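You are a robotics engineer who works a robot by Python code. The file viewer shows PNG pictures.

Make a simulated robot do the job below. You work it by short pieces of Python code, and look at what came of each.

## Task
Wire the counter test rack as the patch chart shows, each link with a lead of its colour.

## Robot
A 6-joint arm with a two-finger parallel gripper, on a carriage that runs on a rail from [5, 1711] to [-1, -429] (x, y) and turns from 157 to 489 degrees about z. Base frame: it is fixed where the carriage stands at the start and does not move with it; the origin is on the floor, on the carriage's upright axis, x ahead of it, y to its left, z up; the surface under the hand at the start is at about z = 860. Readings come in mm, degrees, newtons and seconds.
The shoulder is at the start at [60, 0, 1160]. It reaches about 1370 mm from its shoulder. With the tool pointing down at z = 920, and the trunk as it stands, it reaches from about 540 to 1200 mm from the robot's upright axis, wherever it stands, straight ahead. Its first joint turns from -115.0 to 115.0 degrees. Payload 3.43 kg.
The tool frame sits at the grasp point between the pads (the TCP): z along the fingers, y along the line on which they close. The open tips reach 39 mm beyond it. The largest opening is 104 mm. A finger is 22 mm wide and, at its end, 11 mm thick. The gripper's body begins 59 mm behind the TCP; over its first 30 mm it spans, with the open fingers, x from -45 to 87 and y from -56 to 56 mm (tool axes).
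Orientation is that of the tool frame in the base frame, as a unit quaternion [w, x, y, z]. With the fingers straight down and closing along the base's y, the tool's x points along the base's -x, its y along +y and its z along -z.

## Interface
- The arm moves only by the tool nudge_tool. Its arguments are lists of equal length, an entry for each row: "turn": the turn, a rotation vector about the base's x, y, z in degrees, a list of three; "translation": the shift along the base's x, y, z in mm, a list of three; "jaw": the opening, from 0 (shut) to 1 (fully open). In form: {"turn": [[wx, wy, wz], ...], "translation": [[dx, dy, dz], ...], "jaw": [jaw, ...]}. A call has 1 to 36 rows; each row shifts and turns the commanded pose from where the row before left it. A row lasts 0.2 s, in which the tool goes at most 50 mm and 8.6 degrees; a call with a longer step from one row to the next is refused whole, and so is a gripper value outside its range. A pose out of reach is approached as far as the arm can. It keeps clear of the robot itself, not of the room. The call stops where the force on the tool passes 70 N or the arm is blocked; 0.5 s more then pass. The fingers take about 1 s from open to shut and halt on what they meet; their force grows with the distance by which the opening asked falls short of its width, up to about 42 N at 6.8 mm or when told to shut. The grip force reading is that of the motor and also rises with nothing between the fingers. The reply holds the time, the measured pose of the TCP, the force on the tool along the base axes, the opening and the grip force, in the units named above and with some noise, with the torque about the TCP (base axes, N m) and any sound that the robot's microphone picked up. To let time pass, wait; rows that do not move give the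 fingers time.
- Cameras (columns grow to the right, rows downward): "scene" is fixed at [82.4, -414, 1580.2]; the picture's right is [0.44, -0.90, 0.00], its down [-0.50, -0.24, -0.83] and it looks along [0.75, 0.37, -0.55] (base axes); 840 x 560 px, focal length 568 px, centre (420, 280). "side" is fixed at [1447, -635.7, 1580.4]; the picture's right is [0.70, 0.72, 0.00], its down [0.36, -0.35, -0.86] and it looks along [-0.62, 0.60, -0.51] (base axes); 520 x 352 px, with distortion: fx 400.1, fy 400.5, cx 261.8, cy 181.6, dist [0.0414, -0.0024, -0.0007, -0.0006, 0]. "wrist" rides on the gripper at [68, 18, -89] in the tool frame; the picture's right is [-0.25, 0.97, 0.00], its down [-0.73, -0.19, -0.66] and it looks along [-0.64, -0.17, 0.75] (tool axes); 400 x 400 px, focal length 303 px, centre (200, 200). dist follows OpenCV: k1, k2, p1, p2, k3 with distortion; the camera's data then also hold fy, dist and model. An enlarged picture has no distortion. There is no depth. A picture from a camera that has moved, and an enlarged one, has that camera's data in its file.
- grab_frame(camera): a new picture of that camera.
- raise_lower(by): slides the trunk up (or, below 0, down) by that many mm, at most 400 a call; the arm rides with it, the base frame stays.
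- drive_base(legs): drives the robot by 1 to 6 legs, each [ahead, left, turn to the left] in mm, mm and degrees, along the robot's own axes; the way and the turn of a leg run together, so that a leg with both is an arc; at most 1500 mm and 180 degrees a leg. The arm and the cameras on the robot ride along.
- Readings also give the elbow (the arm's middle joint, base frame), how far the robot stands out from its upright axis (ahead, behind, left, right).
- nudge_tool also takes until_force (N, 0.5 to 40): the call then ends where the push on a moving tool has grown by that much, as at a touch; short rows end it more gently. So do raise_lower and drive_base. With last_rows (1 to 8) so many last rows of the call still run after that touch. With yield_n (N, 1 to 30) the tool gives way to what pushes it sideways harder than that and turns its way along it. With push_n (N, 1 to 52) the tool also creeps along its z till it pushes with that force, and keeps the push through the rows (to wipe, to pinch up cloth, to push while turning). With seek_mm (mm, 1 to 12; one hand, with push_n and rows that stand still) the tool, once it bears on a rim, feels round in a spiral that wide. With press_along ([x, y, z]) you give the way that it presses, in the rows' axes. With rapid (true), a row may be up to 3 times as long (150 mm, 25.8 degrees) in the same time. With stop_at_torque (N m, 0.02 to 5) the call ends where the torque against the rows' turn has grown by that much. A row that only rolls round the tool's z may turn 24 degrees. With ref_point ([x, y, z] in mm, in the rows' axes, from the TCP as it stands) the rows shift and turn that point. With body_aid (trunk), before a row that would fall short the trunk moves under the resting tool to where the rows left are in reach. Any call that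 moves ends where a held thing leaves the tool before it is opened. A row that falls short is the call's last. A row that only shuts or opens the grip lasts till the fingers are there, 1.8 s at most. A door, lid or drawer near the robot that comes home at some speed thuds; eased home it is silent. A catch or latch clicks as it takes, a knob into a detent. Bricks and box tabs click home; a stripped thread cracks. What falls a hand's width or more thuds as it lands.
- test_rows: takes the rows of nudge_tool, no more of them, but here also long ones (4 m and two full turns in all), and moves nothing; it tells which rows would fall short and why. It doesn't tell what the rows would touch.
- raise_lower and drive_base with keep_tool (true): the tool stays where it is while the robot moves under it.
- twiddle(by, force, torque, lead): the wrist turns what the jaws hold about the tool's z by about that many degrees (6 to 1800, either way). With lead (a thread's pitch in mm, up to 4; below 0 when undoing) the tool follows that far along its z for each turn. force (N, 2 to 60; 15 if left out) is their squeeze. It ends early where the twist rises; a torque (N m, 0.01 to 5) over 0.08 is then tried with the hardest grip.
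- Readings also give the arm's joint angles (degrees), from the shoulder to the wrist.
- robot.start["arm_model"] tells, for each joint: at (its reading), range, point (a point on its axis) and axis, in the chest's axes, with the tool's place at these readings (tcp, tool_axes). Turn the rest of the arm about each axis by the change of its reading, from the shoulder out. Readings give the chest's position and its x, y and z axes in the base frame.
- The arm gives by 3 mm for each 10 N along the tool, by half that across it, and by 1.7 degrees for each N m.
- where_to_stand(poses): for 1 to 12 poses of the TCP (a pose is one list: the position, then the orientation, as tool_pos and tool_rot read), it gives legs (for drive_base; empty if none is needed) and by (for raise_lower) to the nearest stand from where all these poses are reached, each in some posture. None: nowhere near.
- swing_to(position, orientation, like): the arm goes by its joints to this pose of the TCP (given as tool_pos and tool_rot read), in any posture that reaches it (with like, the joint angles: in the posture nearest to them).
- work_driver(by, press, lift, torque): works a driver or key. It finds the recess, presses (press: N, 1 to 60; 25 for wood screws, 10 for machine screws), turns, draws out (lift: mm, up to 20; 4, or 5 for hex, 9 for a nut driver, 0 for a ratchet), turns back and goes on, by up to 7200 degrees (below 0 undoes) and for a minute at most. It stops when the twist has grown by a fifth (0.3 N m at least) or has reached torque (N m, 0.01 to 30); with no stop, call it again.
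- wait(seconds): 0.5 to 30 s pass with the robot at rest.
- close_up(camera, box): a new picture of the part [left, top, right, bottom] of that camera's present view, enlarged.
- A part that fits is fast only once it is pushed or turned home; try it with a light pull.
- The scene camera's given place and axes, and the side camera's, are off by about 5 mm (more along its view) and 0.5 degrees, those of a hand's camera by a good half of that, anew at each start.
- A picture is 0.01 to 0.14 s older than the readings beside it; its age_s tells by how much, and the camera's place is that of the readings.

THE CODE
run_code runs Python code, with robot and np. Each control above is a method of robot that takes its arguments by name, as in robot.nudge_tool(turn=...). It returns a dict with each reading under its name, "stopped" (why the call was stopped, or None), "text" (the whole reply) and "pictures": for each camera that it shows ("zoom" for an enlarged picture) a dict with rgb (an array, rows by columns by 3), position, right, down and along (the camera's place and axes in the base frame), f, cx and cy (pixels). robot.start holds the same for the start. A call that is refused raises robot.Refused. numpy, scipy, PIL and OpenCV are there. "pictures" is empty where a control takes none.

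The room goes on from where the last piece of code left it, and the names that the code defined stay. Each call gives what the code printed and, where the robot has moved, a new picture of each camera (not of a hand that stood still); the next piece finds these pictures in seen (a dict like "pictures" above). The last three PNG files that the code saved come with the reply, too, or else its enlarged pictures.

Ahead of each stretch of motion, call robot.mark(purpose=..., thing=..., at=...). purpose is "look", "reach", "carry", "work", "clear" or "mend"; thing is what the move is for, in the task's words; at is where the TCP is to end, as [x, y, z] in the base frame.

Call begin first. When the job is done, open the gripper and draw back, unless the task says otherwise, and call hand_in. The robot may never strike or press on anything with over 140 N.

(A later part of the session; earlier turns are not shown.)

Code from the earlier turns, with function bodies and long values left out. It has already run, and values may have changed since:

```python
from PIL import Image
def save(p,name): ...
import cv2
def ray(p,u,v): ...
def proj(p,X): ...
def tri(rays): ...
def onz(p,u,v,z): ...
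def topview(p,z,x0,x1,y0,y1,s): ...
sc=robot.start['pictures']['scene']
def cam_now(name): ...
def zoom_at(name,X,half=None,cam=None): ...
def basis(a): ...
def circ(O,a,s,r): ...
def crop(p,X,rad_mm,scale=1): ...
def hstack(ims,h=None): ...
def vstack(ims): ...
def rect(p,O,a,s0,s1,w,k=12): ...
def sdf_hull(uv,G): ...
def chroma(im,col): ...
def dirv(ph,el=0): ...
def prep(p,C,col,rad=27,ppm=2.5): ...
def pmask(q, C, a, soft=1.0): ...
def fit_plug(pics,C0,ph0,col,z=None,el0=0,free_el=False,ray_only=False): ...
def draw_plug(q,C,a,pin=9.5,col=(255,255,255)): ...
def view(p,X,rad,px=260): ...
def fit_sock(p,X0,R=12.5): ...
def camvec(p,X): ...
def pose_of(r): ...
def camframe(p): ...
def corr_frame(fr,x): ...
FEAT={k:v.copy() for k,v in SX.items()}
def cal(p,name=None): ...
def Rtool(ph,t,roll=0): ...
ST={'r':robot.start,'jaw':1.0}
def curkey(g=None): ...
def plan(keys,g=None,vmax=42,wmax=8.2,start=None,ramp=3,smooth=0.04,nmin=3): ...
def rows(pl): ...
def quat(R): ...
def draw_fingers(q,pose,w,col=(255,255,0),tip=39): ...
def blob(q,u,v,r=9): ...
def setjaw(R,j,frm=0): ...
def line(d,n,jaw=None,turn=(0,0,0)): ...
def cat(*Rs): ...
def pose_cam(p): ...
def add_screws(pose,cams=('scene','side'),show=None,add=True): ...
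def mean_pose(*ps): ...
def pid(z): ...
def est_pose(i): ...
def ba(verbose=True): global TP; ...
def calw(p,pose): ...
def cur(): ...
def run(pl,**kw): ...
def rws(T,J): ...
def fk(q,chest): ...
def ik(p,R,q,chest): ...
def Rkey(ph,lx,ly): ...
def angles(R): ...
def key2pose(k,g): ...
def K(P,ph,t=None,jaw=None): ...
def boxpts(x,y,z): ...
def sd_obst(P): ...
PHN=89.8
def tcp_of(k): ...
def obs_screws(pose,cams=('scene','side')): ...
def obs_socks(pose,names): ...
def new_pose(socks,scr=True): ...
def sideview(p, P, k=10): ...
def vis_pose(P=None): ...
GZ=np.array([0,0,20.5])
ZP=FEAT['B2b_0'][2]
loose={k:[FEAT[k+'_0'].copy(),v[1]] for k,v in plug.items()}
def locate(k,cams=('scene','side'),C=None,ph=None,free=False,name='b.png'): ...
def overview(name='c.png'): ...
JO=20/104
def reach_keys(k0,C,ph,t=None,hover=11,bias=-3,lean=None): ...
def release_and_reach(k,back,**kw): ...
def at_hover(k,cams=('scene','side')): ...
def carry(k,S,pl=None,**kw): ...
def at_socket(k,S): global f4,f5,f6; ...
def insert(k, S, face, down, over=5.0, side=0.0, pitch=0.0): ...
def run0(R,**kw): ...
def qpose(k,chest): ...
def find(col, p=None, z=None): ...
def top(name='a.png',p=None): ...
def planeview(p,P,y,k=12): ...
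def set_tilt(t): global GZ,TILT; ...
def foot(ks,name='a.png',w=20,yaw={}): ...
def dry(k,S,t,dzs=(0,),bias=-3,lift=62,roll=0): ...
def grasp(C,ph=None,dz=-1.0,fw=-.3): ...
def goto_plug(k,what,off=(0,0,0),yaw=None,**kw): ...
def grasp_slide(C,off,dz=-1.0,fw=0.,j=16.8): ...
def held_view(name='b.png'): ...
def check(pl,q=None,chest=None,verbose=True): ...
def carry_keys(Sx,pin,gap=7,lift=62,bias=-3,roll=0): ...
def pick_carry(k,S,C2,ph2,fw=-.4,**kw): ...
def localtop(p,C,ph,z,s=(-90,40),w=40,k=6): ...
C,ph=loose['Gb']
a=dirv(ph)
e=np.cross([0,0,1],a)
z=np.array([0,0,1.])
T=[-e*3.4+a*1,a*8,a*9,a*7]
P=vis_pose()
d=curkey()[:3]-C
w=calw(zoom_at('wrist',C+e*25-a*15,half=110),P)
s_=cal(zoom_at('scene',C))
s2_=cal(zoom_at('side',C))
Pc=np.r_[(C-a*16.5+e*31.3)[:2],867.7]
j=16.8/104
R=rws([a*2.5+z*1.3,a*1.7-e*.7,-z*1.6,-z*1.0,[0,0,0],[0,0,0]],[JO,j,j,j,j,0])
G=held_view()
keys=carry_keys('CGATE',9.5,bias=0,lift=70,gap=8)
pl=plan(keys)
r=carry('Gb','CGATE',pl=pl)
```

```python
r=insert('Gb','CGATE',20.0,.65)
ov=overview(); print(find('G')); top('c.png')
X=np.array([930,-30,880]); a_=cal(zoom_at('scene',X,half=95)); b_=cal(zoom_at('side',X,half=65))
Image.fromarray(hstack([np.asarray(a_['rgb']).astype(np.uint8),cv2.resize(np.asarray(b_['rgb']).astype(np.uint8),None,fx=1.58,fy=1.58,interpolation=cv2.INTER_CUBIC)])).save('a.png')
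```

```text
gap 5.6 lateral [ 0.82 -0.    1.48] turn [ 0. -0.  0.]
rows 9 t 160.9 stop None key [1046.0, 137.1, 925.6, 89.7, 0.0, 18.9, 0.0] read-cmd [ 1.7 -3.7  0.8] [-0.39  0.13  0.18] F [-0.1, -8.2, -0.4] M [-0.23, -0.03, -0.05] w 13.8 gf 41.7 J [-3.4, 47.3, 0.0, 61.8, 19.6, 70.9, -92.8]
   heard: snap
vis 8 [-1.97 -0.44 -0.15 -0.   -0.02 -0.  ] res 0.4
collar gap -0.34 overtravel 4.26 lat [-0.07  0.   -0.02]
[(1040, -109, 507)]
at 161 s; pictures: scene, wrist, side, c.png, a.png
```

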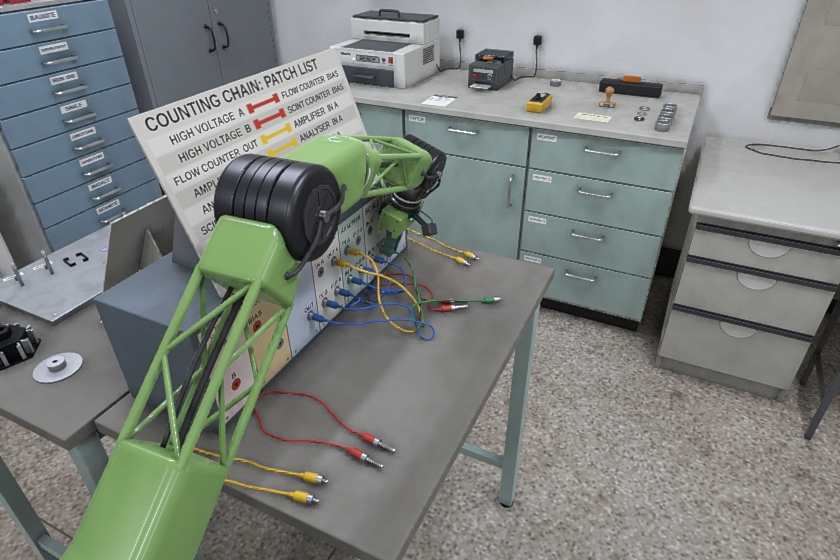

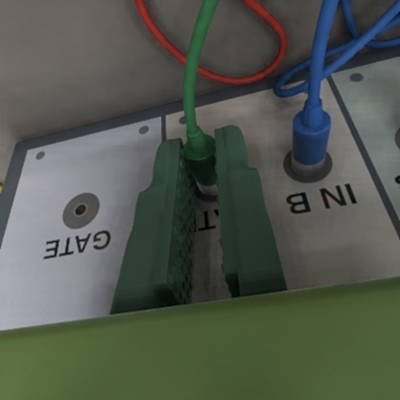

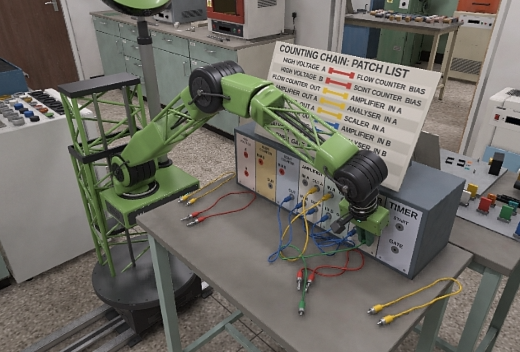

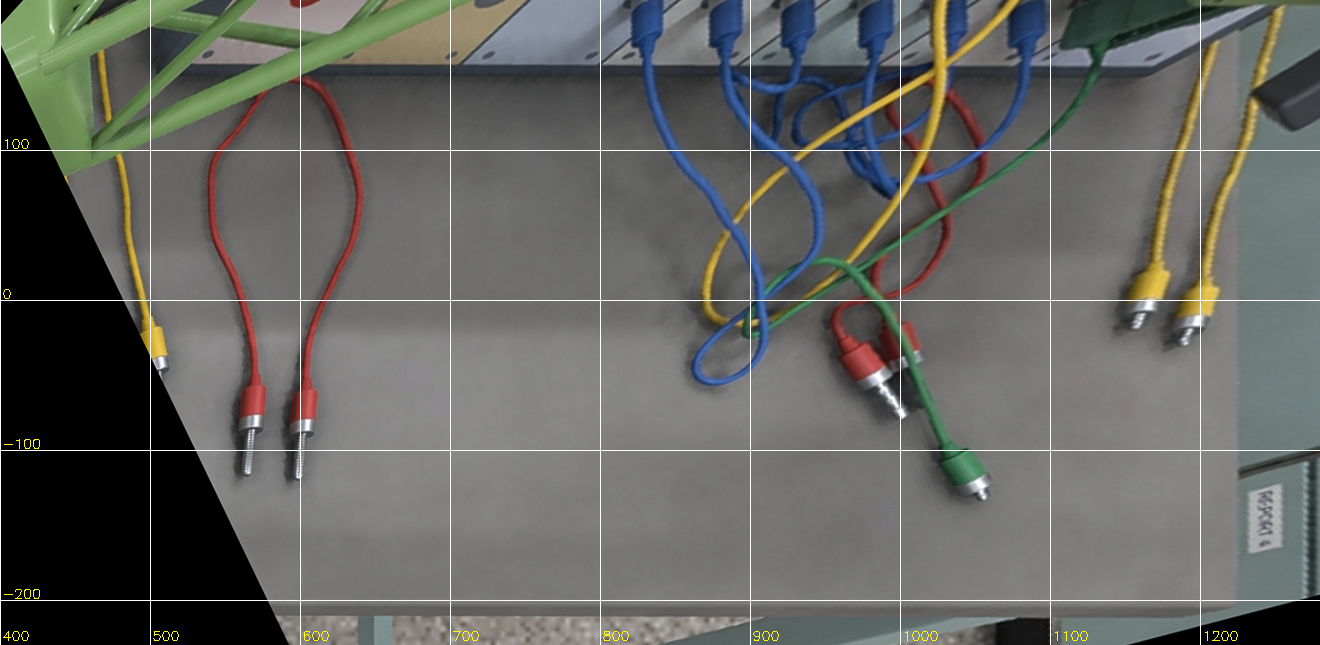

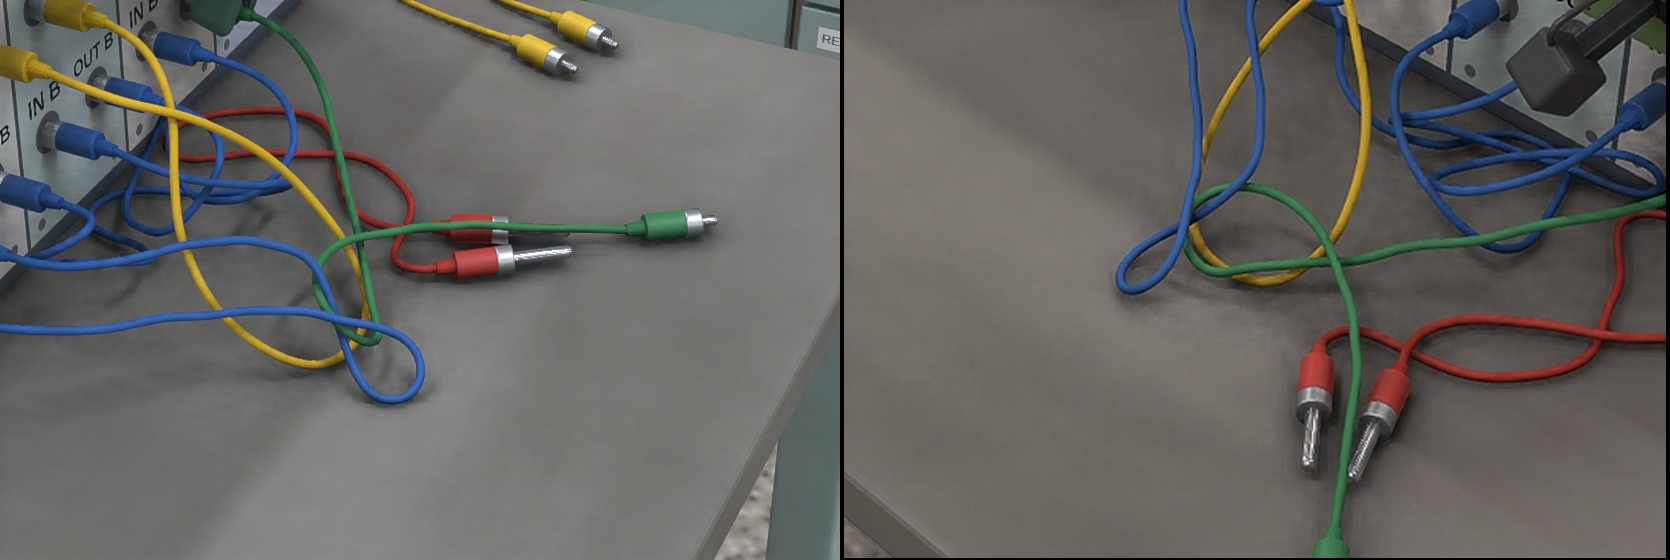

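```python
locate('Ga',C=[1040,-112,ZP],ph=-58,free=True); foot(['Ga'],w=16.8); dry('Ga','TGATE',19,(0,),bias=0)
```

```text
Ga [1040.65 -110.78  867.15] -53.8 -0.8 res 0.087 moved [165.2  34.7   0.1]
Ga TGATE 19 0 n 22 ikerr 0.0 margin [108.  62.  41. 145.  34.  81.] maxstep [1.2 1.  2.  2.5 1.8 9.5] min|J5| 49.2 clear [ 3. 60. 74.] at [22 22 22] end [ -3.  56.  43.  19.  81. -90.]
   link centre to table/rack 130
at 161 s; pictures: b.png, a.png
```

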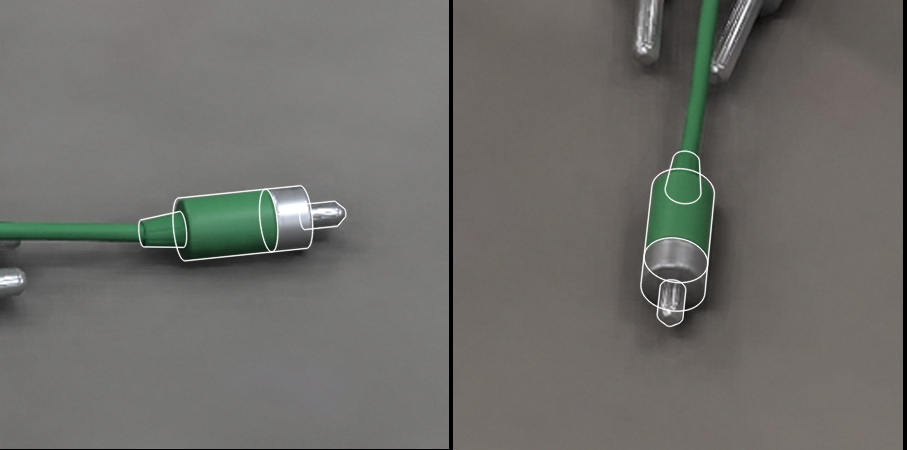

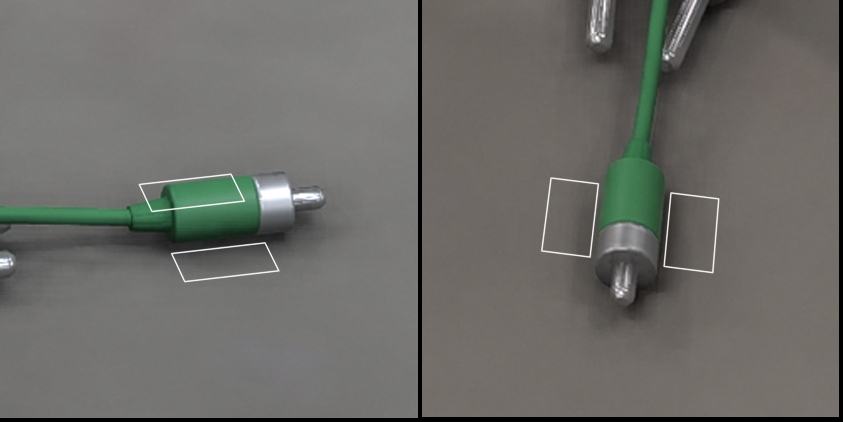

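```python
loose['Ga'][0][2]=ZP
C2,ph2=goto_plug('Ga','second',bias=0)
pick_carry('Ga','TGATE',C2,ph2,bias=0,lift=68); ov=overview()
```

```text
n 22 ikerr 0.01 margin [109.  61.  58. 144.  41.  79.] maxstep [0.7 0.5 1.3 2.5 1.8 9.5] min|J5| 50.2 clear [ 5. 59. 83.] at [0 0 0] end [  3.  44.  75. -19.  50.  62.]
   link centre to table/rack 145
rows 24 t 166.6 stop None key [1040.7, -110.8, 878.1, -53.8, 11.2, -15.3, 0.2] read-cmd [-0.9 -0.1  0.6] [ 0.1  -0.29 -0.12] F [-0.1, 0.3, 0.4] M [0.01, 0.0, -0.01] w 20.0 gf 0.1 J [3.1, 43.9, 0.0, 75.5, -19.1, 49.7, 61.8]
vis 4 [-0.19 -0.18 -0.47  0.01  0.    0.  ] res 0.6
vis-cmd [-1.31 -1.01  0.61] [-0.17  0.3   0.06]
wrist fit [ 0.13 -0.3   0.  ] 0.2 0.216 G-C [-1.45 -0.72 11.61]
rows 6 t 168.0 stop None key [1040.5, -110.6, 866.1, -54.0, 11.5, -15.3, 0.0] read-cmd [ 0.9  2.  -0.5] [-0.01  0.3   0.06] F [-1.0, 0.3, 2.6] M [-0.08, -0.03, -0.01] w 13.5 gf 40.9 J [2.9, 44.4, 0.0, 75.8, -19.5, 49.0, 62.4]
   mean force: [-0.69, 0.0, 3.9]
n 21 ikerr 0.01 margin [108.  61.  41. 144.  34.  81.] maxstep [0.9 1.  2.  2.6 2.  9.8] min|J5| 48.7 clear [20. 70. 87.] at [21 21 21] end [ -2.  56.  43.  19.  81. -91.]
   link centre to table/rack 142
rows 21 t 172.7 stop None key [1116.0, 117.9, 925.3, 89.8, 0.1, 19.0, 0.0] read-cmd [1.1 1.  0.1] [-0.02 -0.19 -0.16] F [-0.4, -0.6, 0.1] M [0.02, 0.01, -0.02] w 13.5 gf 41.8 J [-2.3, 55.5, 0.0, 43.6, 19.4, 80.3, -90.7]
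vis 4 [-0.21  0.23 -0.14  0.   -0.   -0.  ] res 0.5
vis-cmd [ 0.68  0.49 -0.7 ] [-0.12  0.27  0.15]
socket-G [-0.55 34.01  0.3 ] [89.68  0.34 19.15]
at 173 s; pictures: scene, wrist, side, a.png, c.png
```

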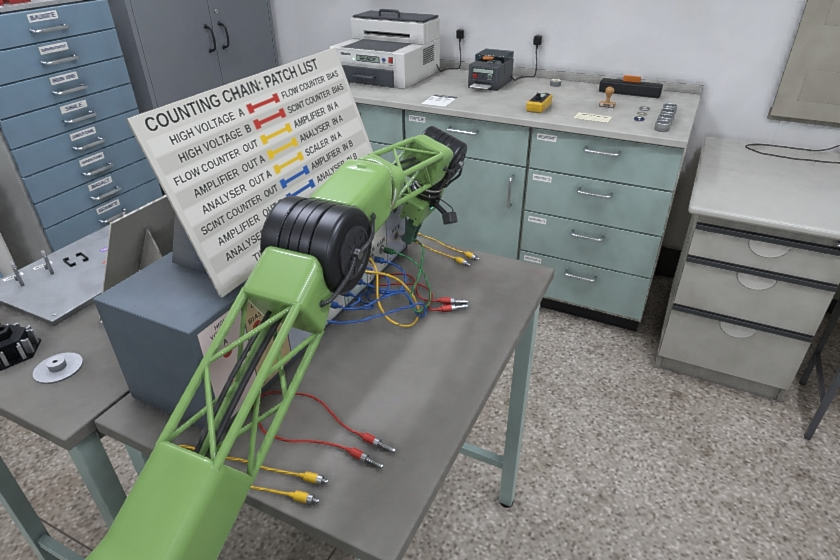

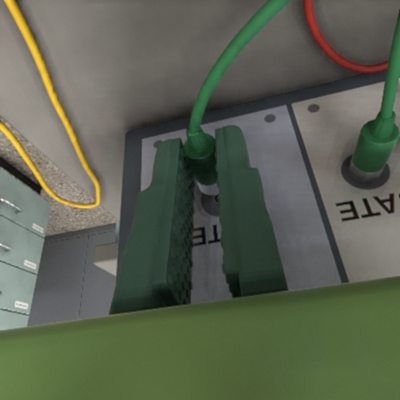

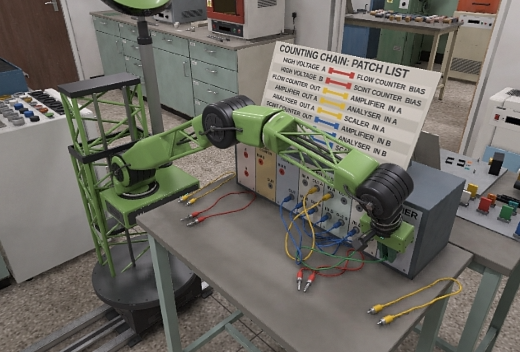

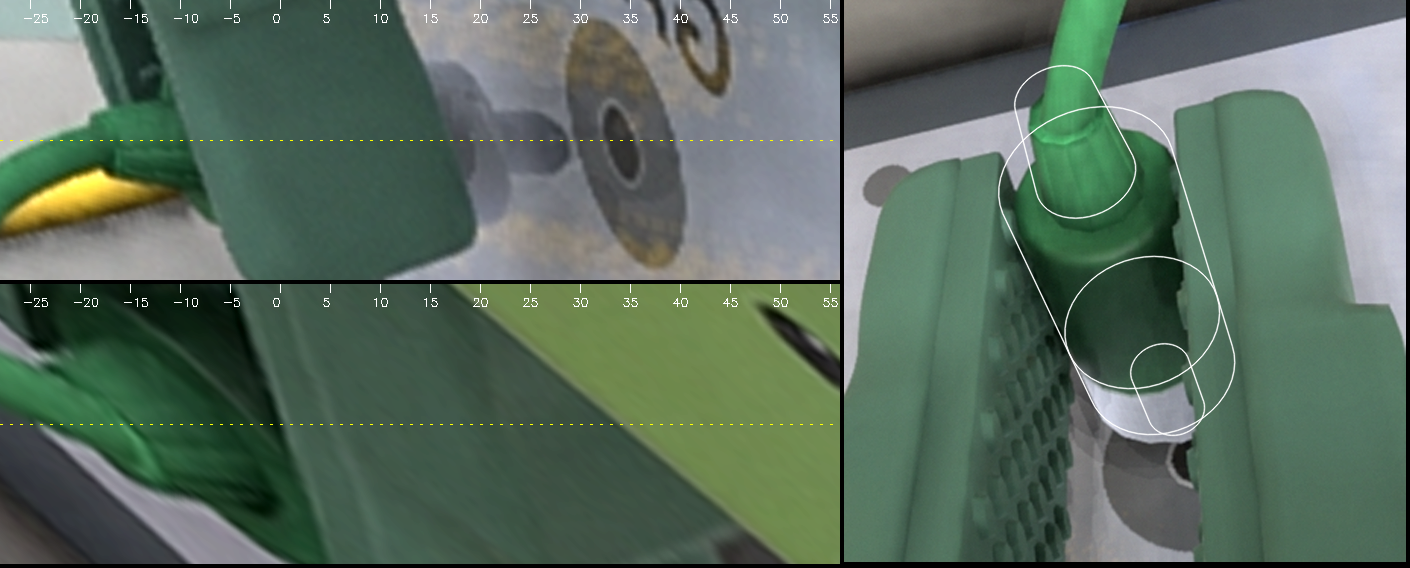

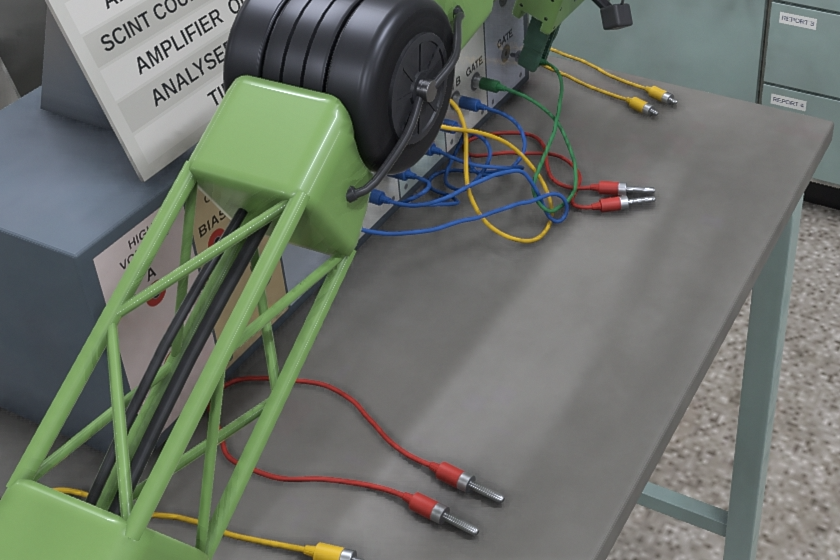

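```python
def ringview(S,P=None,name='b.png',k=16):
    P=P or cur(); w=calw(zoom_at('wrist',FEAT[S],half=45),P); A,B=np.meshgrid(np.arange(-15,15,1/k),np.arange(15,-15,-1/k))
    uv=(proj(w,FEAT[S]+np.stack([A,0*A,B],-1))-.5).astype(np.float32); im=cv2.remap(np.asarray(w['rgb']).astype(np.uint8),uv[...,0],uv[...,1],cv2.INTER_CUBIC); im=np.clip(im*1.5,0,255).astype(np.uint8)
    for rr in(RH[S in RED],RR):
        for t in np.linspace(0,2*np.pi,int(rr*10)): cv2.circle(im,(int((15+rr*np.cos(t))*k),int((15+rr*np.sin(t))*k)),1,(255,255,0),-1)
    if name: Image.fromarray(im).save(name)
    return im
RED=('HVA','HVB','FBIAS','SBIAS'); RH={False:3.05,True:3.5}; RR=10.0
ringview('TGATE')
```

```text
at 173 s; pictures: b.png
```

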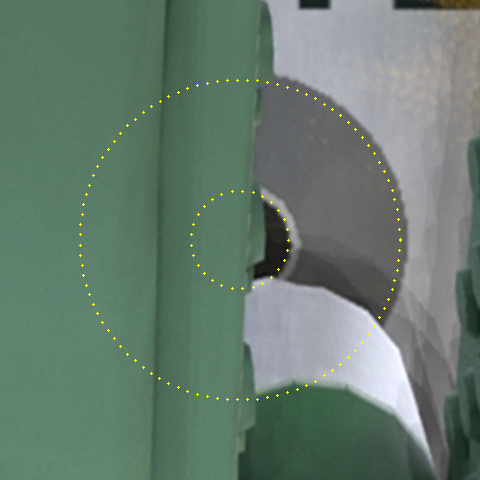

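```python
RR=10.5
r=insert('Ga','TGATE',19.0,.3)
im=vstack([locate('R2a',C=[973,-42,ZP],ph=-54),locate('R2b',C=[996,-28,ZP],ph=-68)]); Image.fromarray(im).save('b.png'); foot(['R2a','R2b'],w=16.8)
X=np.array([980,40,880]); a_=cal(zoom_at('scene',X,half=85)); b_=cal(zoom_at('side',X,half=60))
Image.fromarray(hstack([np.asarray(a_['rgb']).astype(np.uint8),cv2.resize(np.asarray(b_['rgb']).astype(np.uint8),None,fx=1.58,fy=1.58,interpolation=cv2.INTER_CUBIC)])).save('c.png')
```

```text
gap 5.5 lateral [-0.75  0.    0.53] turn [-0.  0.  0.]
rows 9 t 175.0 stop None key [1116.0, 138.0, 925.2, 89.7, 0.3, 19.1, 0.0] read-cmd [ 1.1 -4.1  0.8] [-0.27  0.03  0.57] F [-0.6, -10.3, -0.9] M [-0.2, 0.03, 0.02] w 13.5 gf 41.5 J [-3.2, 55.7, 0.0, 43.1, 19.0, 80.6, -90.0]
   heard: snap
vis 4 [-0.04 -0.4  -0.52  0.01  0.    0.  ] res 0.7
collar gap -0.05 overtravel 4.55 lat [ 0.09 -0.    0.36]
R2a [973.78 -40.54 867.09] -52.4 0 res 0.121 moved [2.  0.4 0. ]
R2b [999.67 -27.97 867.09] -70.2 0 res 0.125 moved [-1.9 -3.3 -0. ]
at 175 s; pictures: scene, wrist, side, b.png, a.png, c.png
```

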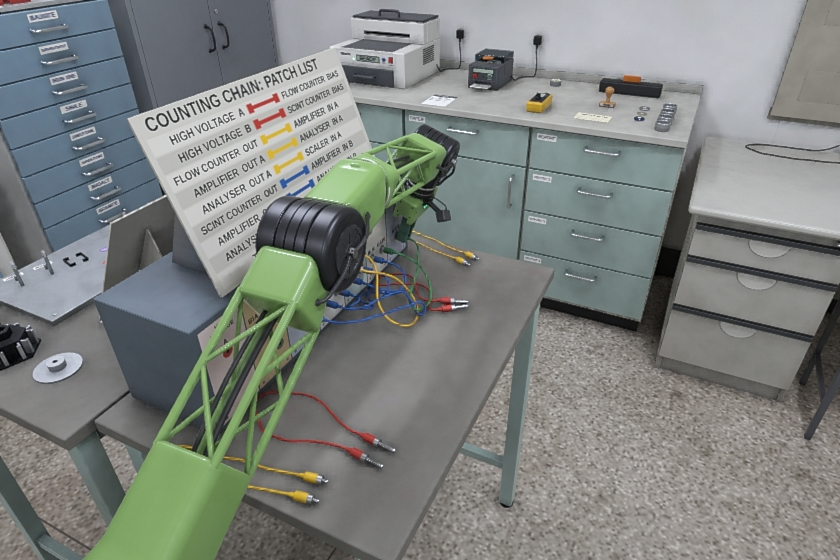

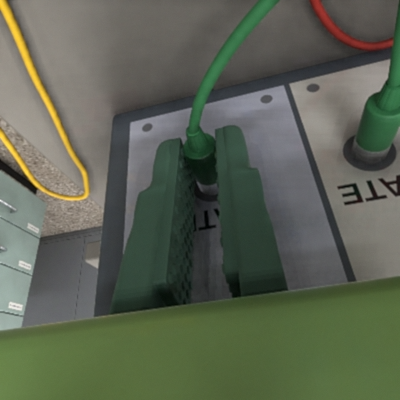

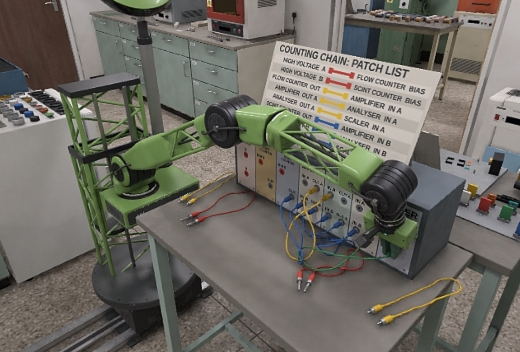

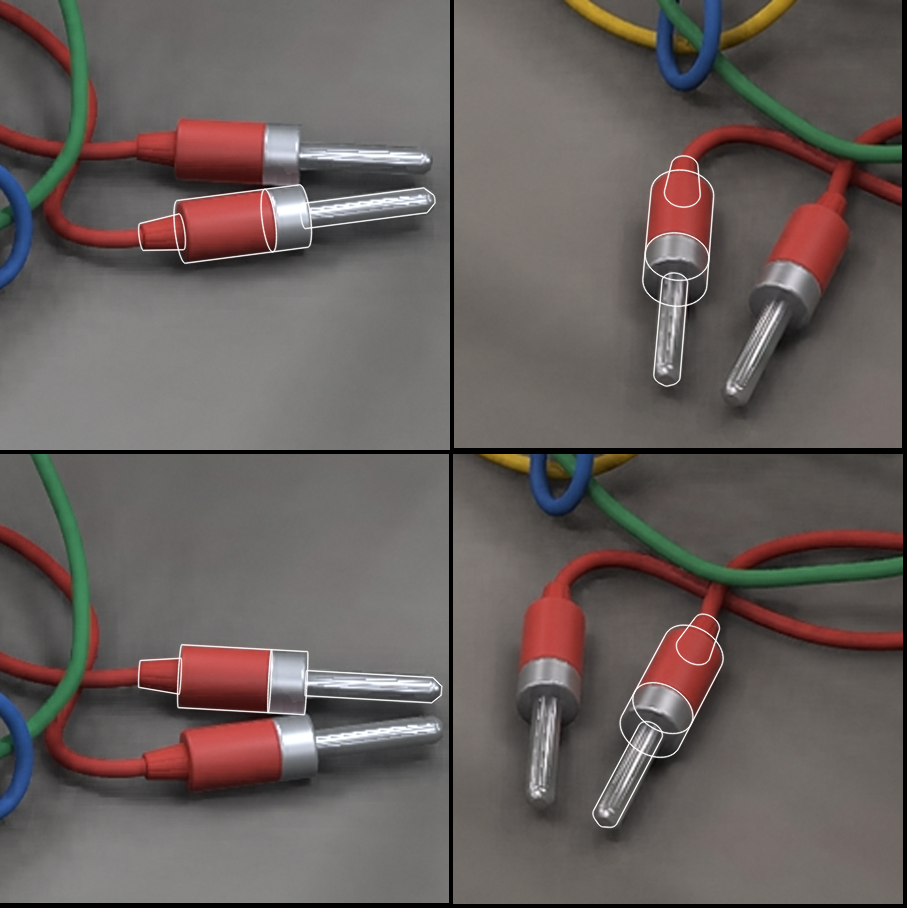

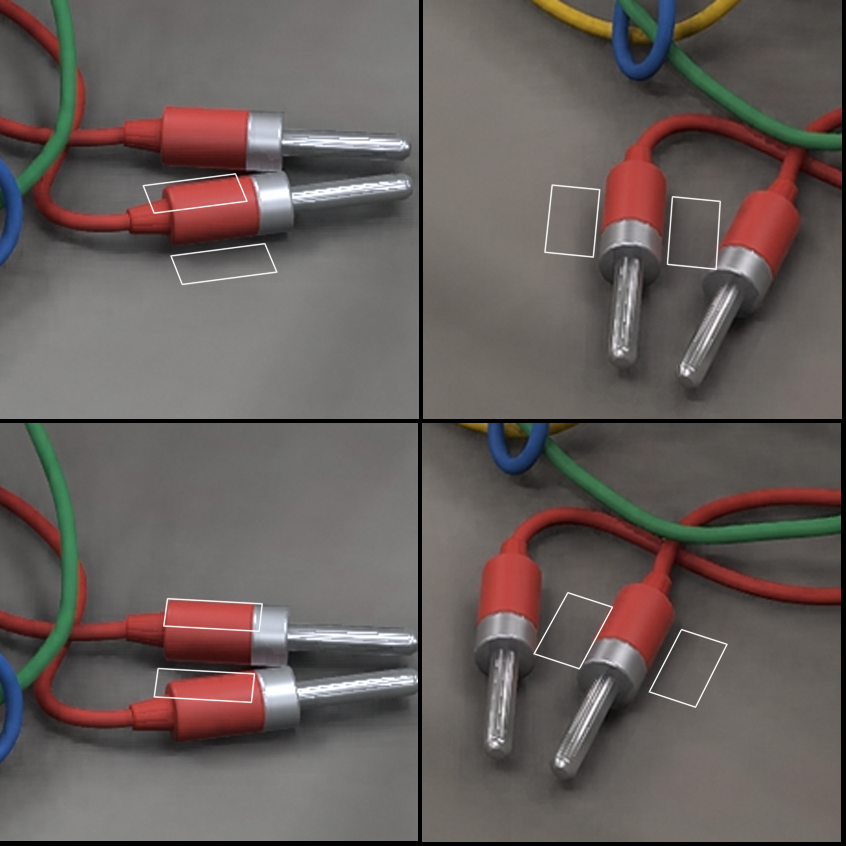

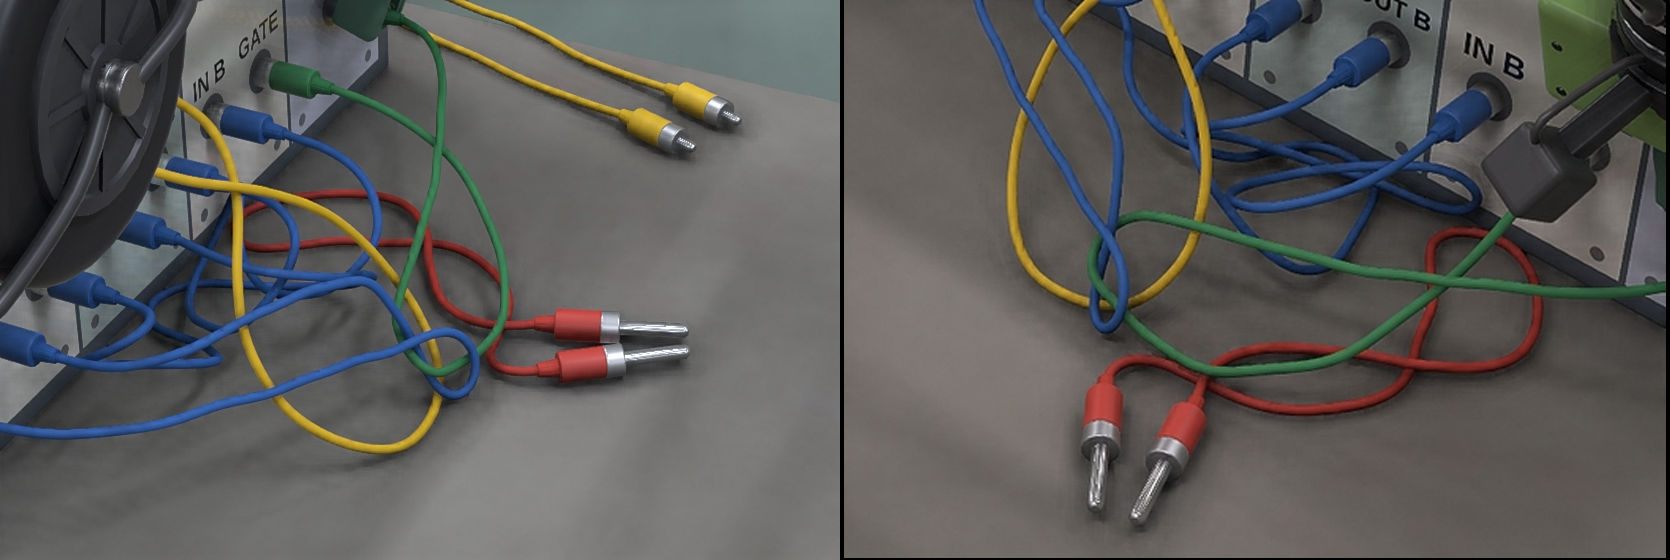

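```python
im=vstack([locate('Y1a'),locate('Y1b')]); Image.fromarray(im).save('b.png')
C,ph=loose['Y1b']; k0=curkey(); k0[:3]-=dirv(PHN)*ST['back']; k0[6]=JO; keys=reach_keys(k0,C,ph,bias=0)
keys[1][:3]=[1080,60,985]; keys[2][:3]=[800,-45,1005]; keys[3][:3]=[545,-35,940]; print(np.round(keys,0))
pl=plan(keys,start=k0,vmax=46); Q,cl=check(pl); B=rows(pl); B['jaw']=[JO]*len(B['jaw']); A=rws([-dirv(PHN)*ST['back'],[0,0,0]],[0,JO]); RT=cat(A,B); print(robot.test_rows(**RT)['text'])
dry('Y1b','FOUT',19,(0,),bias=0); dry('Y1a','AINA',15,(0,),bias=0)
```

```text
Y1a [468.1  -37.31 867.09] -79.5 0 res 0.08 moved [-0.  -0.1  0. ]
Y1b [501.43 -30.81 867.09] -79.3 0 res 0.074 moved [ 0.  -0.1 -0. ]
[[1116.  126.  948.   90.    0.   19.    0.]
 [1080.   60.  985.   66.    1.   14.    0.]
 [ 800.  -45. 1005.    5.    2.    0.    0.]
 [ 545.  -35.  940.  -59.    3.  -14.    0.]
 [ 501.  -31.  892.  -79.    4.  -19.    0.]
 [ 501.  -31.  878.  -79.    4.  -19.    0.]]
n 25 ikerr 0.02 margin [106.  26.   5. 125.  31.  53.] maxstep [ 1.2  3.8  7.3  4.1  3.6 12.9] min|J5| 31.3 clear [ 5. 49. 76.] at [ 0 25  0] end [ -6.  11. 142. -39.  31. 119.]
   link centre to table/rack 131
every row is in reach
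Y1b FOUT 19 0 n 25 ikerr 0.0 margin [106.  26.   5. 123.  70.  51.] maxstep [ 2.   1.2  1.2  4.   1.3 12. ] min|J5| 30.0 clear [ 2. 48. 94.] at [25  0 25] end [  -6.   20.  118.   28.   44. -105.]
   link centre to table/rack 173
Y1a AINA 15 0 n 25 ikerr 0.0 margin [106.  24.   2. 129.  56.  58.] maxstep [ 1.7  1.7  2.8  3.5  2.6 11.5] min|J5| 26.9 clear [ 6. 66. 99.] at [25 25 25] end [ -6.  26.  95.  18.  58. -93.]
   link centre to table/rack 175
at 175 s; pictures: scene, wrist, side, b.png
```

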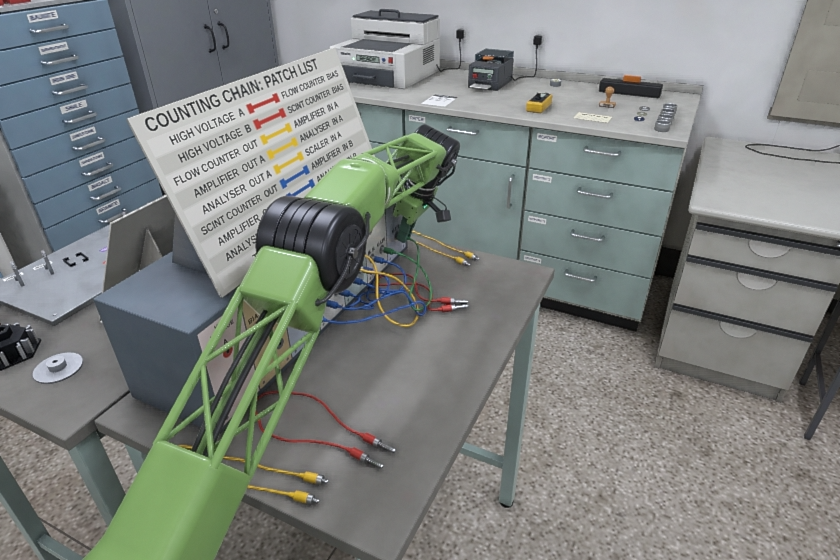

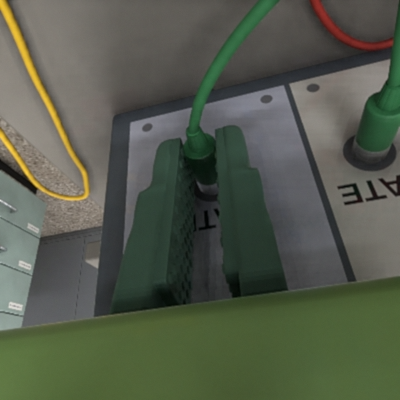

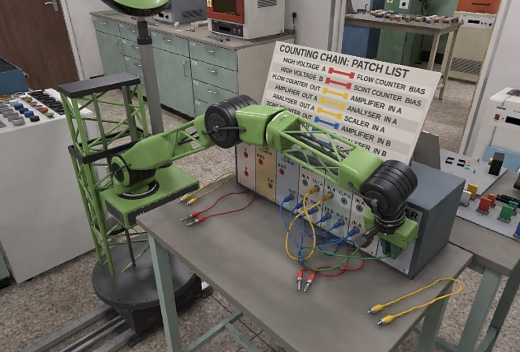

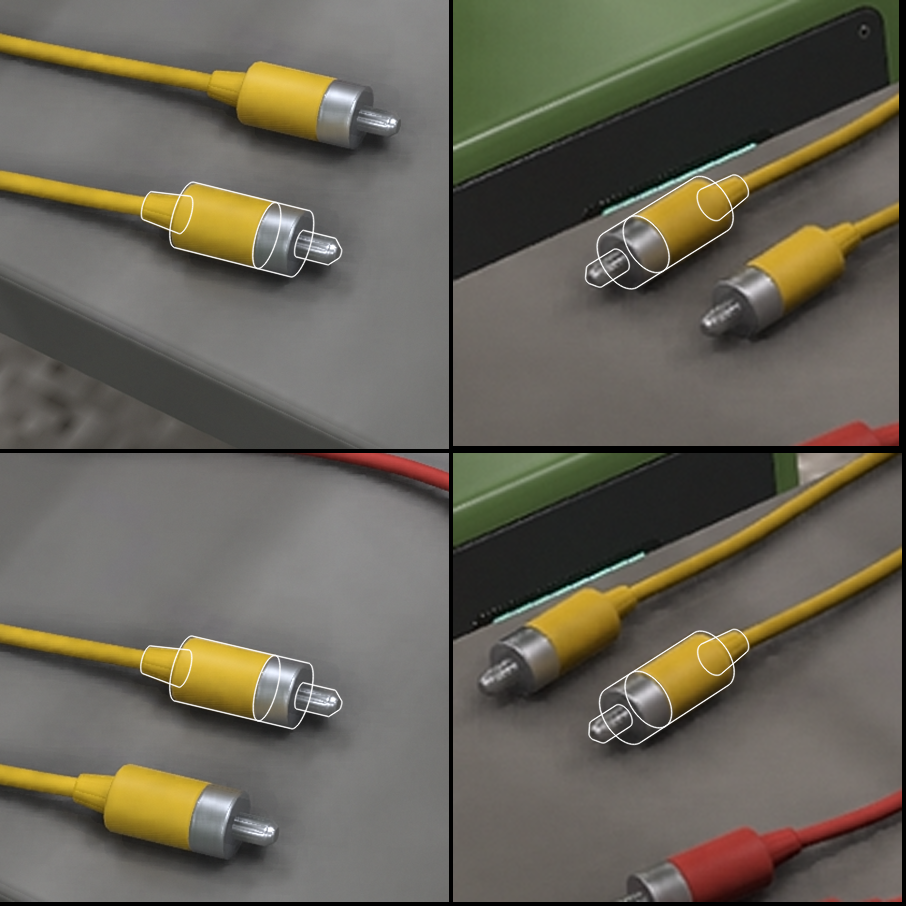

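```python
robot.mark(purpose='reach',thing='yellow lead, first plug',at=tcp_of(K(C,ph)))
r=run(RT); assert r['stopped'] is None; C2,ph2=at_hover('Y1b'); assert np.linalg.norm(C2-C)<2.5
grasp((C2+C)/2,fw=-.4)
keys=carry_keys('FOUT',9.5,bias=-3,lift=66); keys[1][0]+=16; keys[2][0]+=25; keys[3][0]+=15
r=carry('Y1b','FOUT',pl=plan(keys)); assert r['stopped'] is None; at_socket('Y1b','FOUT'); ringview('FOUT')
```

```text
rows 27 t 181.0 stop None key [501.4, -30.8, 878.1, -79.3, 3.5, -18.7, 0.2] read-cmd [-0.3  1.1 -0.7] [-0.08  0.27  0.28] F [0.5, 0.5, 0.8] M [-0.04, 0.01, 0.0] w 19.5 gf 0.1 J [-6.0, 11.2, 0.0, 141.7, -38.5, 31.4, 119.1]
vis 8 [-0.48 -0.64  0.15  0.01  0.06 -0.08] res 1.1
vis-cmd [0.04 0.51 0.18] [ 0.22 -0.13 -0.1 ]
wrist fit [-0.    0.48  0.  ] 0.5 0.136 G-C [ 0.04  0.02 11.18]
rows 6 t 182.7 stop None key [501.4, -30.2, 866.1, -79.1, 3.4, -18.8, 0.0] read-cmd [ 0.8 -0.9  1.5] [ 0.07 -0.27 -0.01] F [1.4, -0.7, 5.1] M [-0.02, -0.02, -0.02] w 13.5 gf 41.8 J [-6.0, 12.3, 0.0, 142.4, -40.6, 30.0, 121.5]
   mean force: [0.25, -1.05, 5.7]
n 25 ikerr 0.0 margin [106.  28.   5. 123.  70.  51.] maxstep [ 1.1  1.2  1.9  4.4  1.4 12.3] min|J5| 30.0 clear [ 19.  47. 103.] at [25  0  0] end [  -4.   20.  118.   28.   45. -106.]
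   link centre to table/rack 186
rows 25 t 188.1 stop None key [678.2, 118.9, 925.3, 89.8, 0.1, 19.0, 0.0] read-cmd [ 1.2  1.1 -1.3] [-0.12  0.17  0.15] F [0.1, -0.3, -0.2] M [0.02, 0.01, 0.02] w 13.7 gf 41.6 J [-4.0, 19.8, 0.0, 117.7, 27.3, 44.7, -105.8]
vis 8 [ 0.34 -1.2   0.23 -0.    0.05 -0.04] res 0.9
vis-cmd [ 1.27 -0.69 -0.79] [ 0.04 -0.3  -0.09]
socket-G [-1.15 35.19  0.39] [89.84 -0.23 18.91]
at 189 s; pictures: scene, wrist, side, a.png, b.png
```

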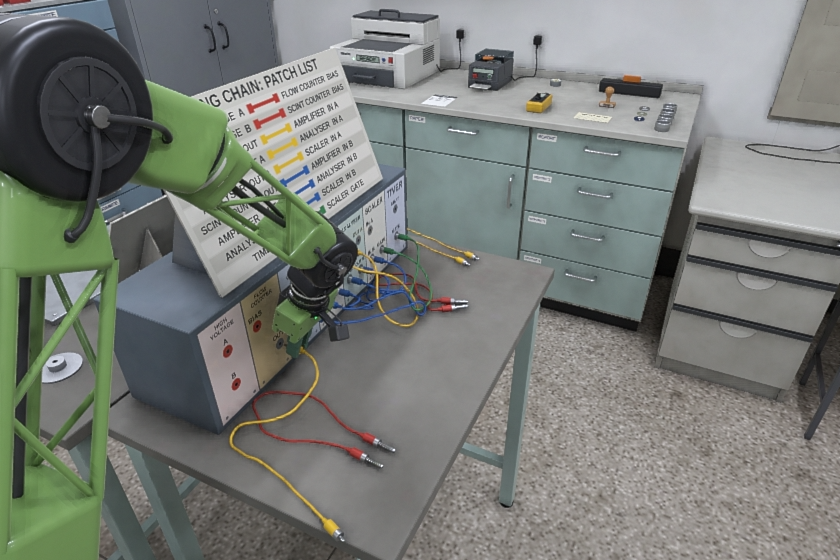

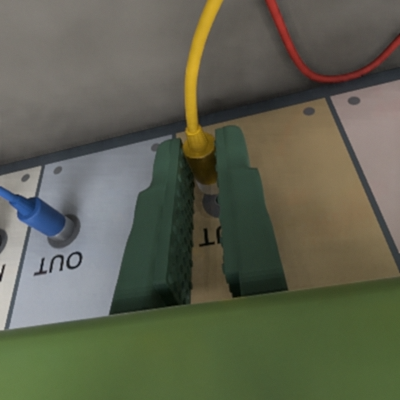

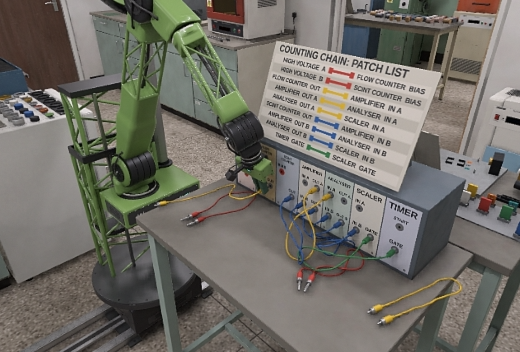

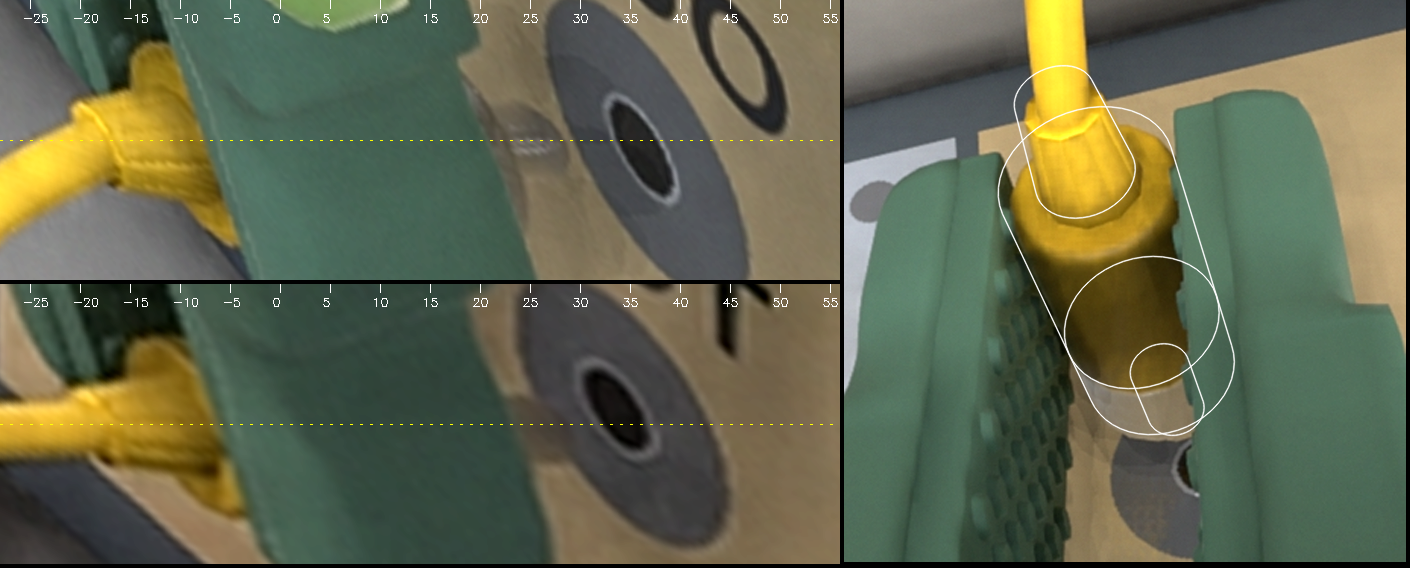

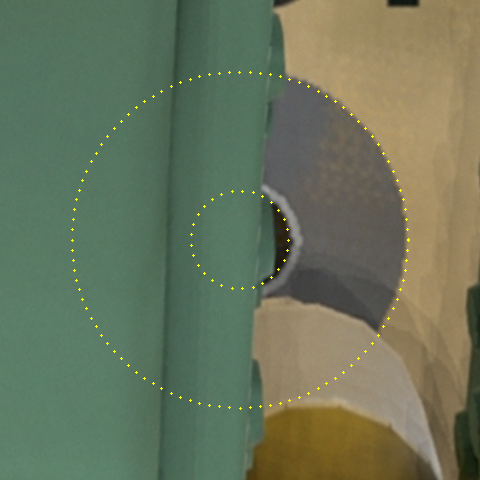

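```python
X=onz(cal(sc,'scene'),331,527,ZP); print(X)
locate('Y1a',C=X,ph=-108,free=True)
pz=cal(zoom_at('scene',X+[0,30,0],half=110)); im=topview(pz,ZP-7,380,580,-200,120,3)
for x in range(380,580,20): im[::6,(x-380)*3]=255; cv2.putText(im,str(x),((x-380)*3+2,12),0,.4,(255,255,0),1)
for y in range(-180,120,20): im[(120-y)*3,::6]=255; cv2.putText(im,str(y),(2,(120-y)*3-2),0,.4,(255,255,0),1)
Image.fromarray(im).save('a.png')
```

```text
[ 446.64424437 -101.6178472   867.08702064]
Y1a [ 445.54 -103.65  867.48] -108.9 -0.5 res 0.07 moved [-22.6 -66.3   0.4]
at 189 s; pictures: b.png, a.png
```

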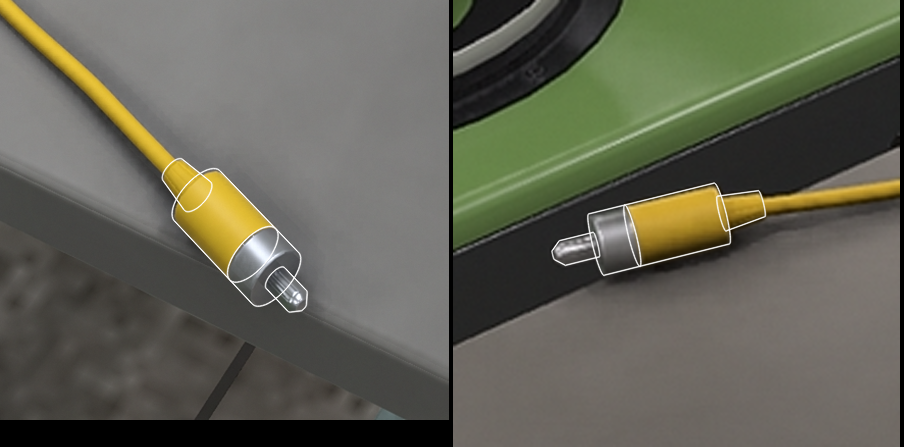

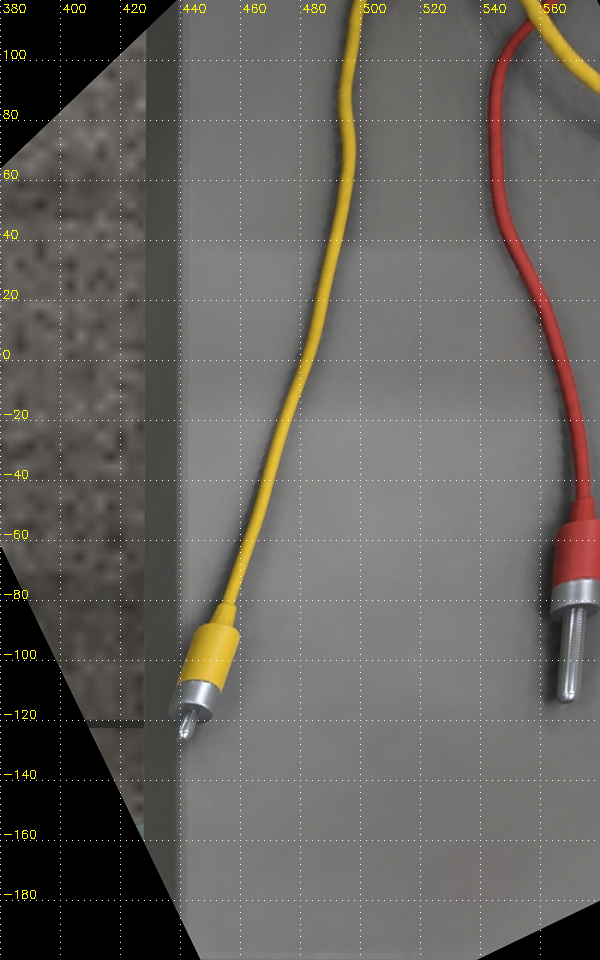

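```python
r=insert('Y1b','FOUT',19.0,.3)
locate('Y1a',free=True); C,ph=loose['Y1a']
for t in(15,):
    dry('Y1a','AINA',t,(0,),bias=-3)
```

```text
gap 6.7 lateral [-1.23  0.    0.74] turn [ 0. -0. -0.]
rows 9 t 191.4 stop None key [678.3, 139.0, 925.3, 89.8, -0.2, 18.9, 0.0] read-cmd [-0.  -3.1 -0.3] [-0.52 -0.09 -0.02] F [1.6, -13.4, -1.3] M [-0.27, -0.08, -0.03] w 13.7 gf 41.8 J [-5.7, 19.6, 0.0, 117.6, 26.8, 44.2, -103.7]
   heard: snap
vis 8 [ 0.1  -0.65  0.47  0.01  0.03 -0.02] res 0.5
collar gap -0.39 overtravel 4.21 lat [-0.2   0.    0.52]
Y1a [ 445.53 -103.65  867.47] -108.9 -0.5 res 0.071 moved [-0.  0. -0.]
Y1a AINA 15 0 n 29 ikerr 0.0 margin [105.  25.   3. 135.  56.  44.] maxstep [ 1.7  1.3  2.4  2.6  2.3 10.2] min|J5| 31.7 clear [ 6. 66. 99.] at [29 29 29] end [ -6.  26.  95.  18.  58. -93.]
   link centre to table/rack 175
at 191 s; pictures: scene, wrist, side, b.png
```

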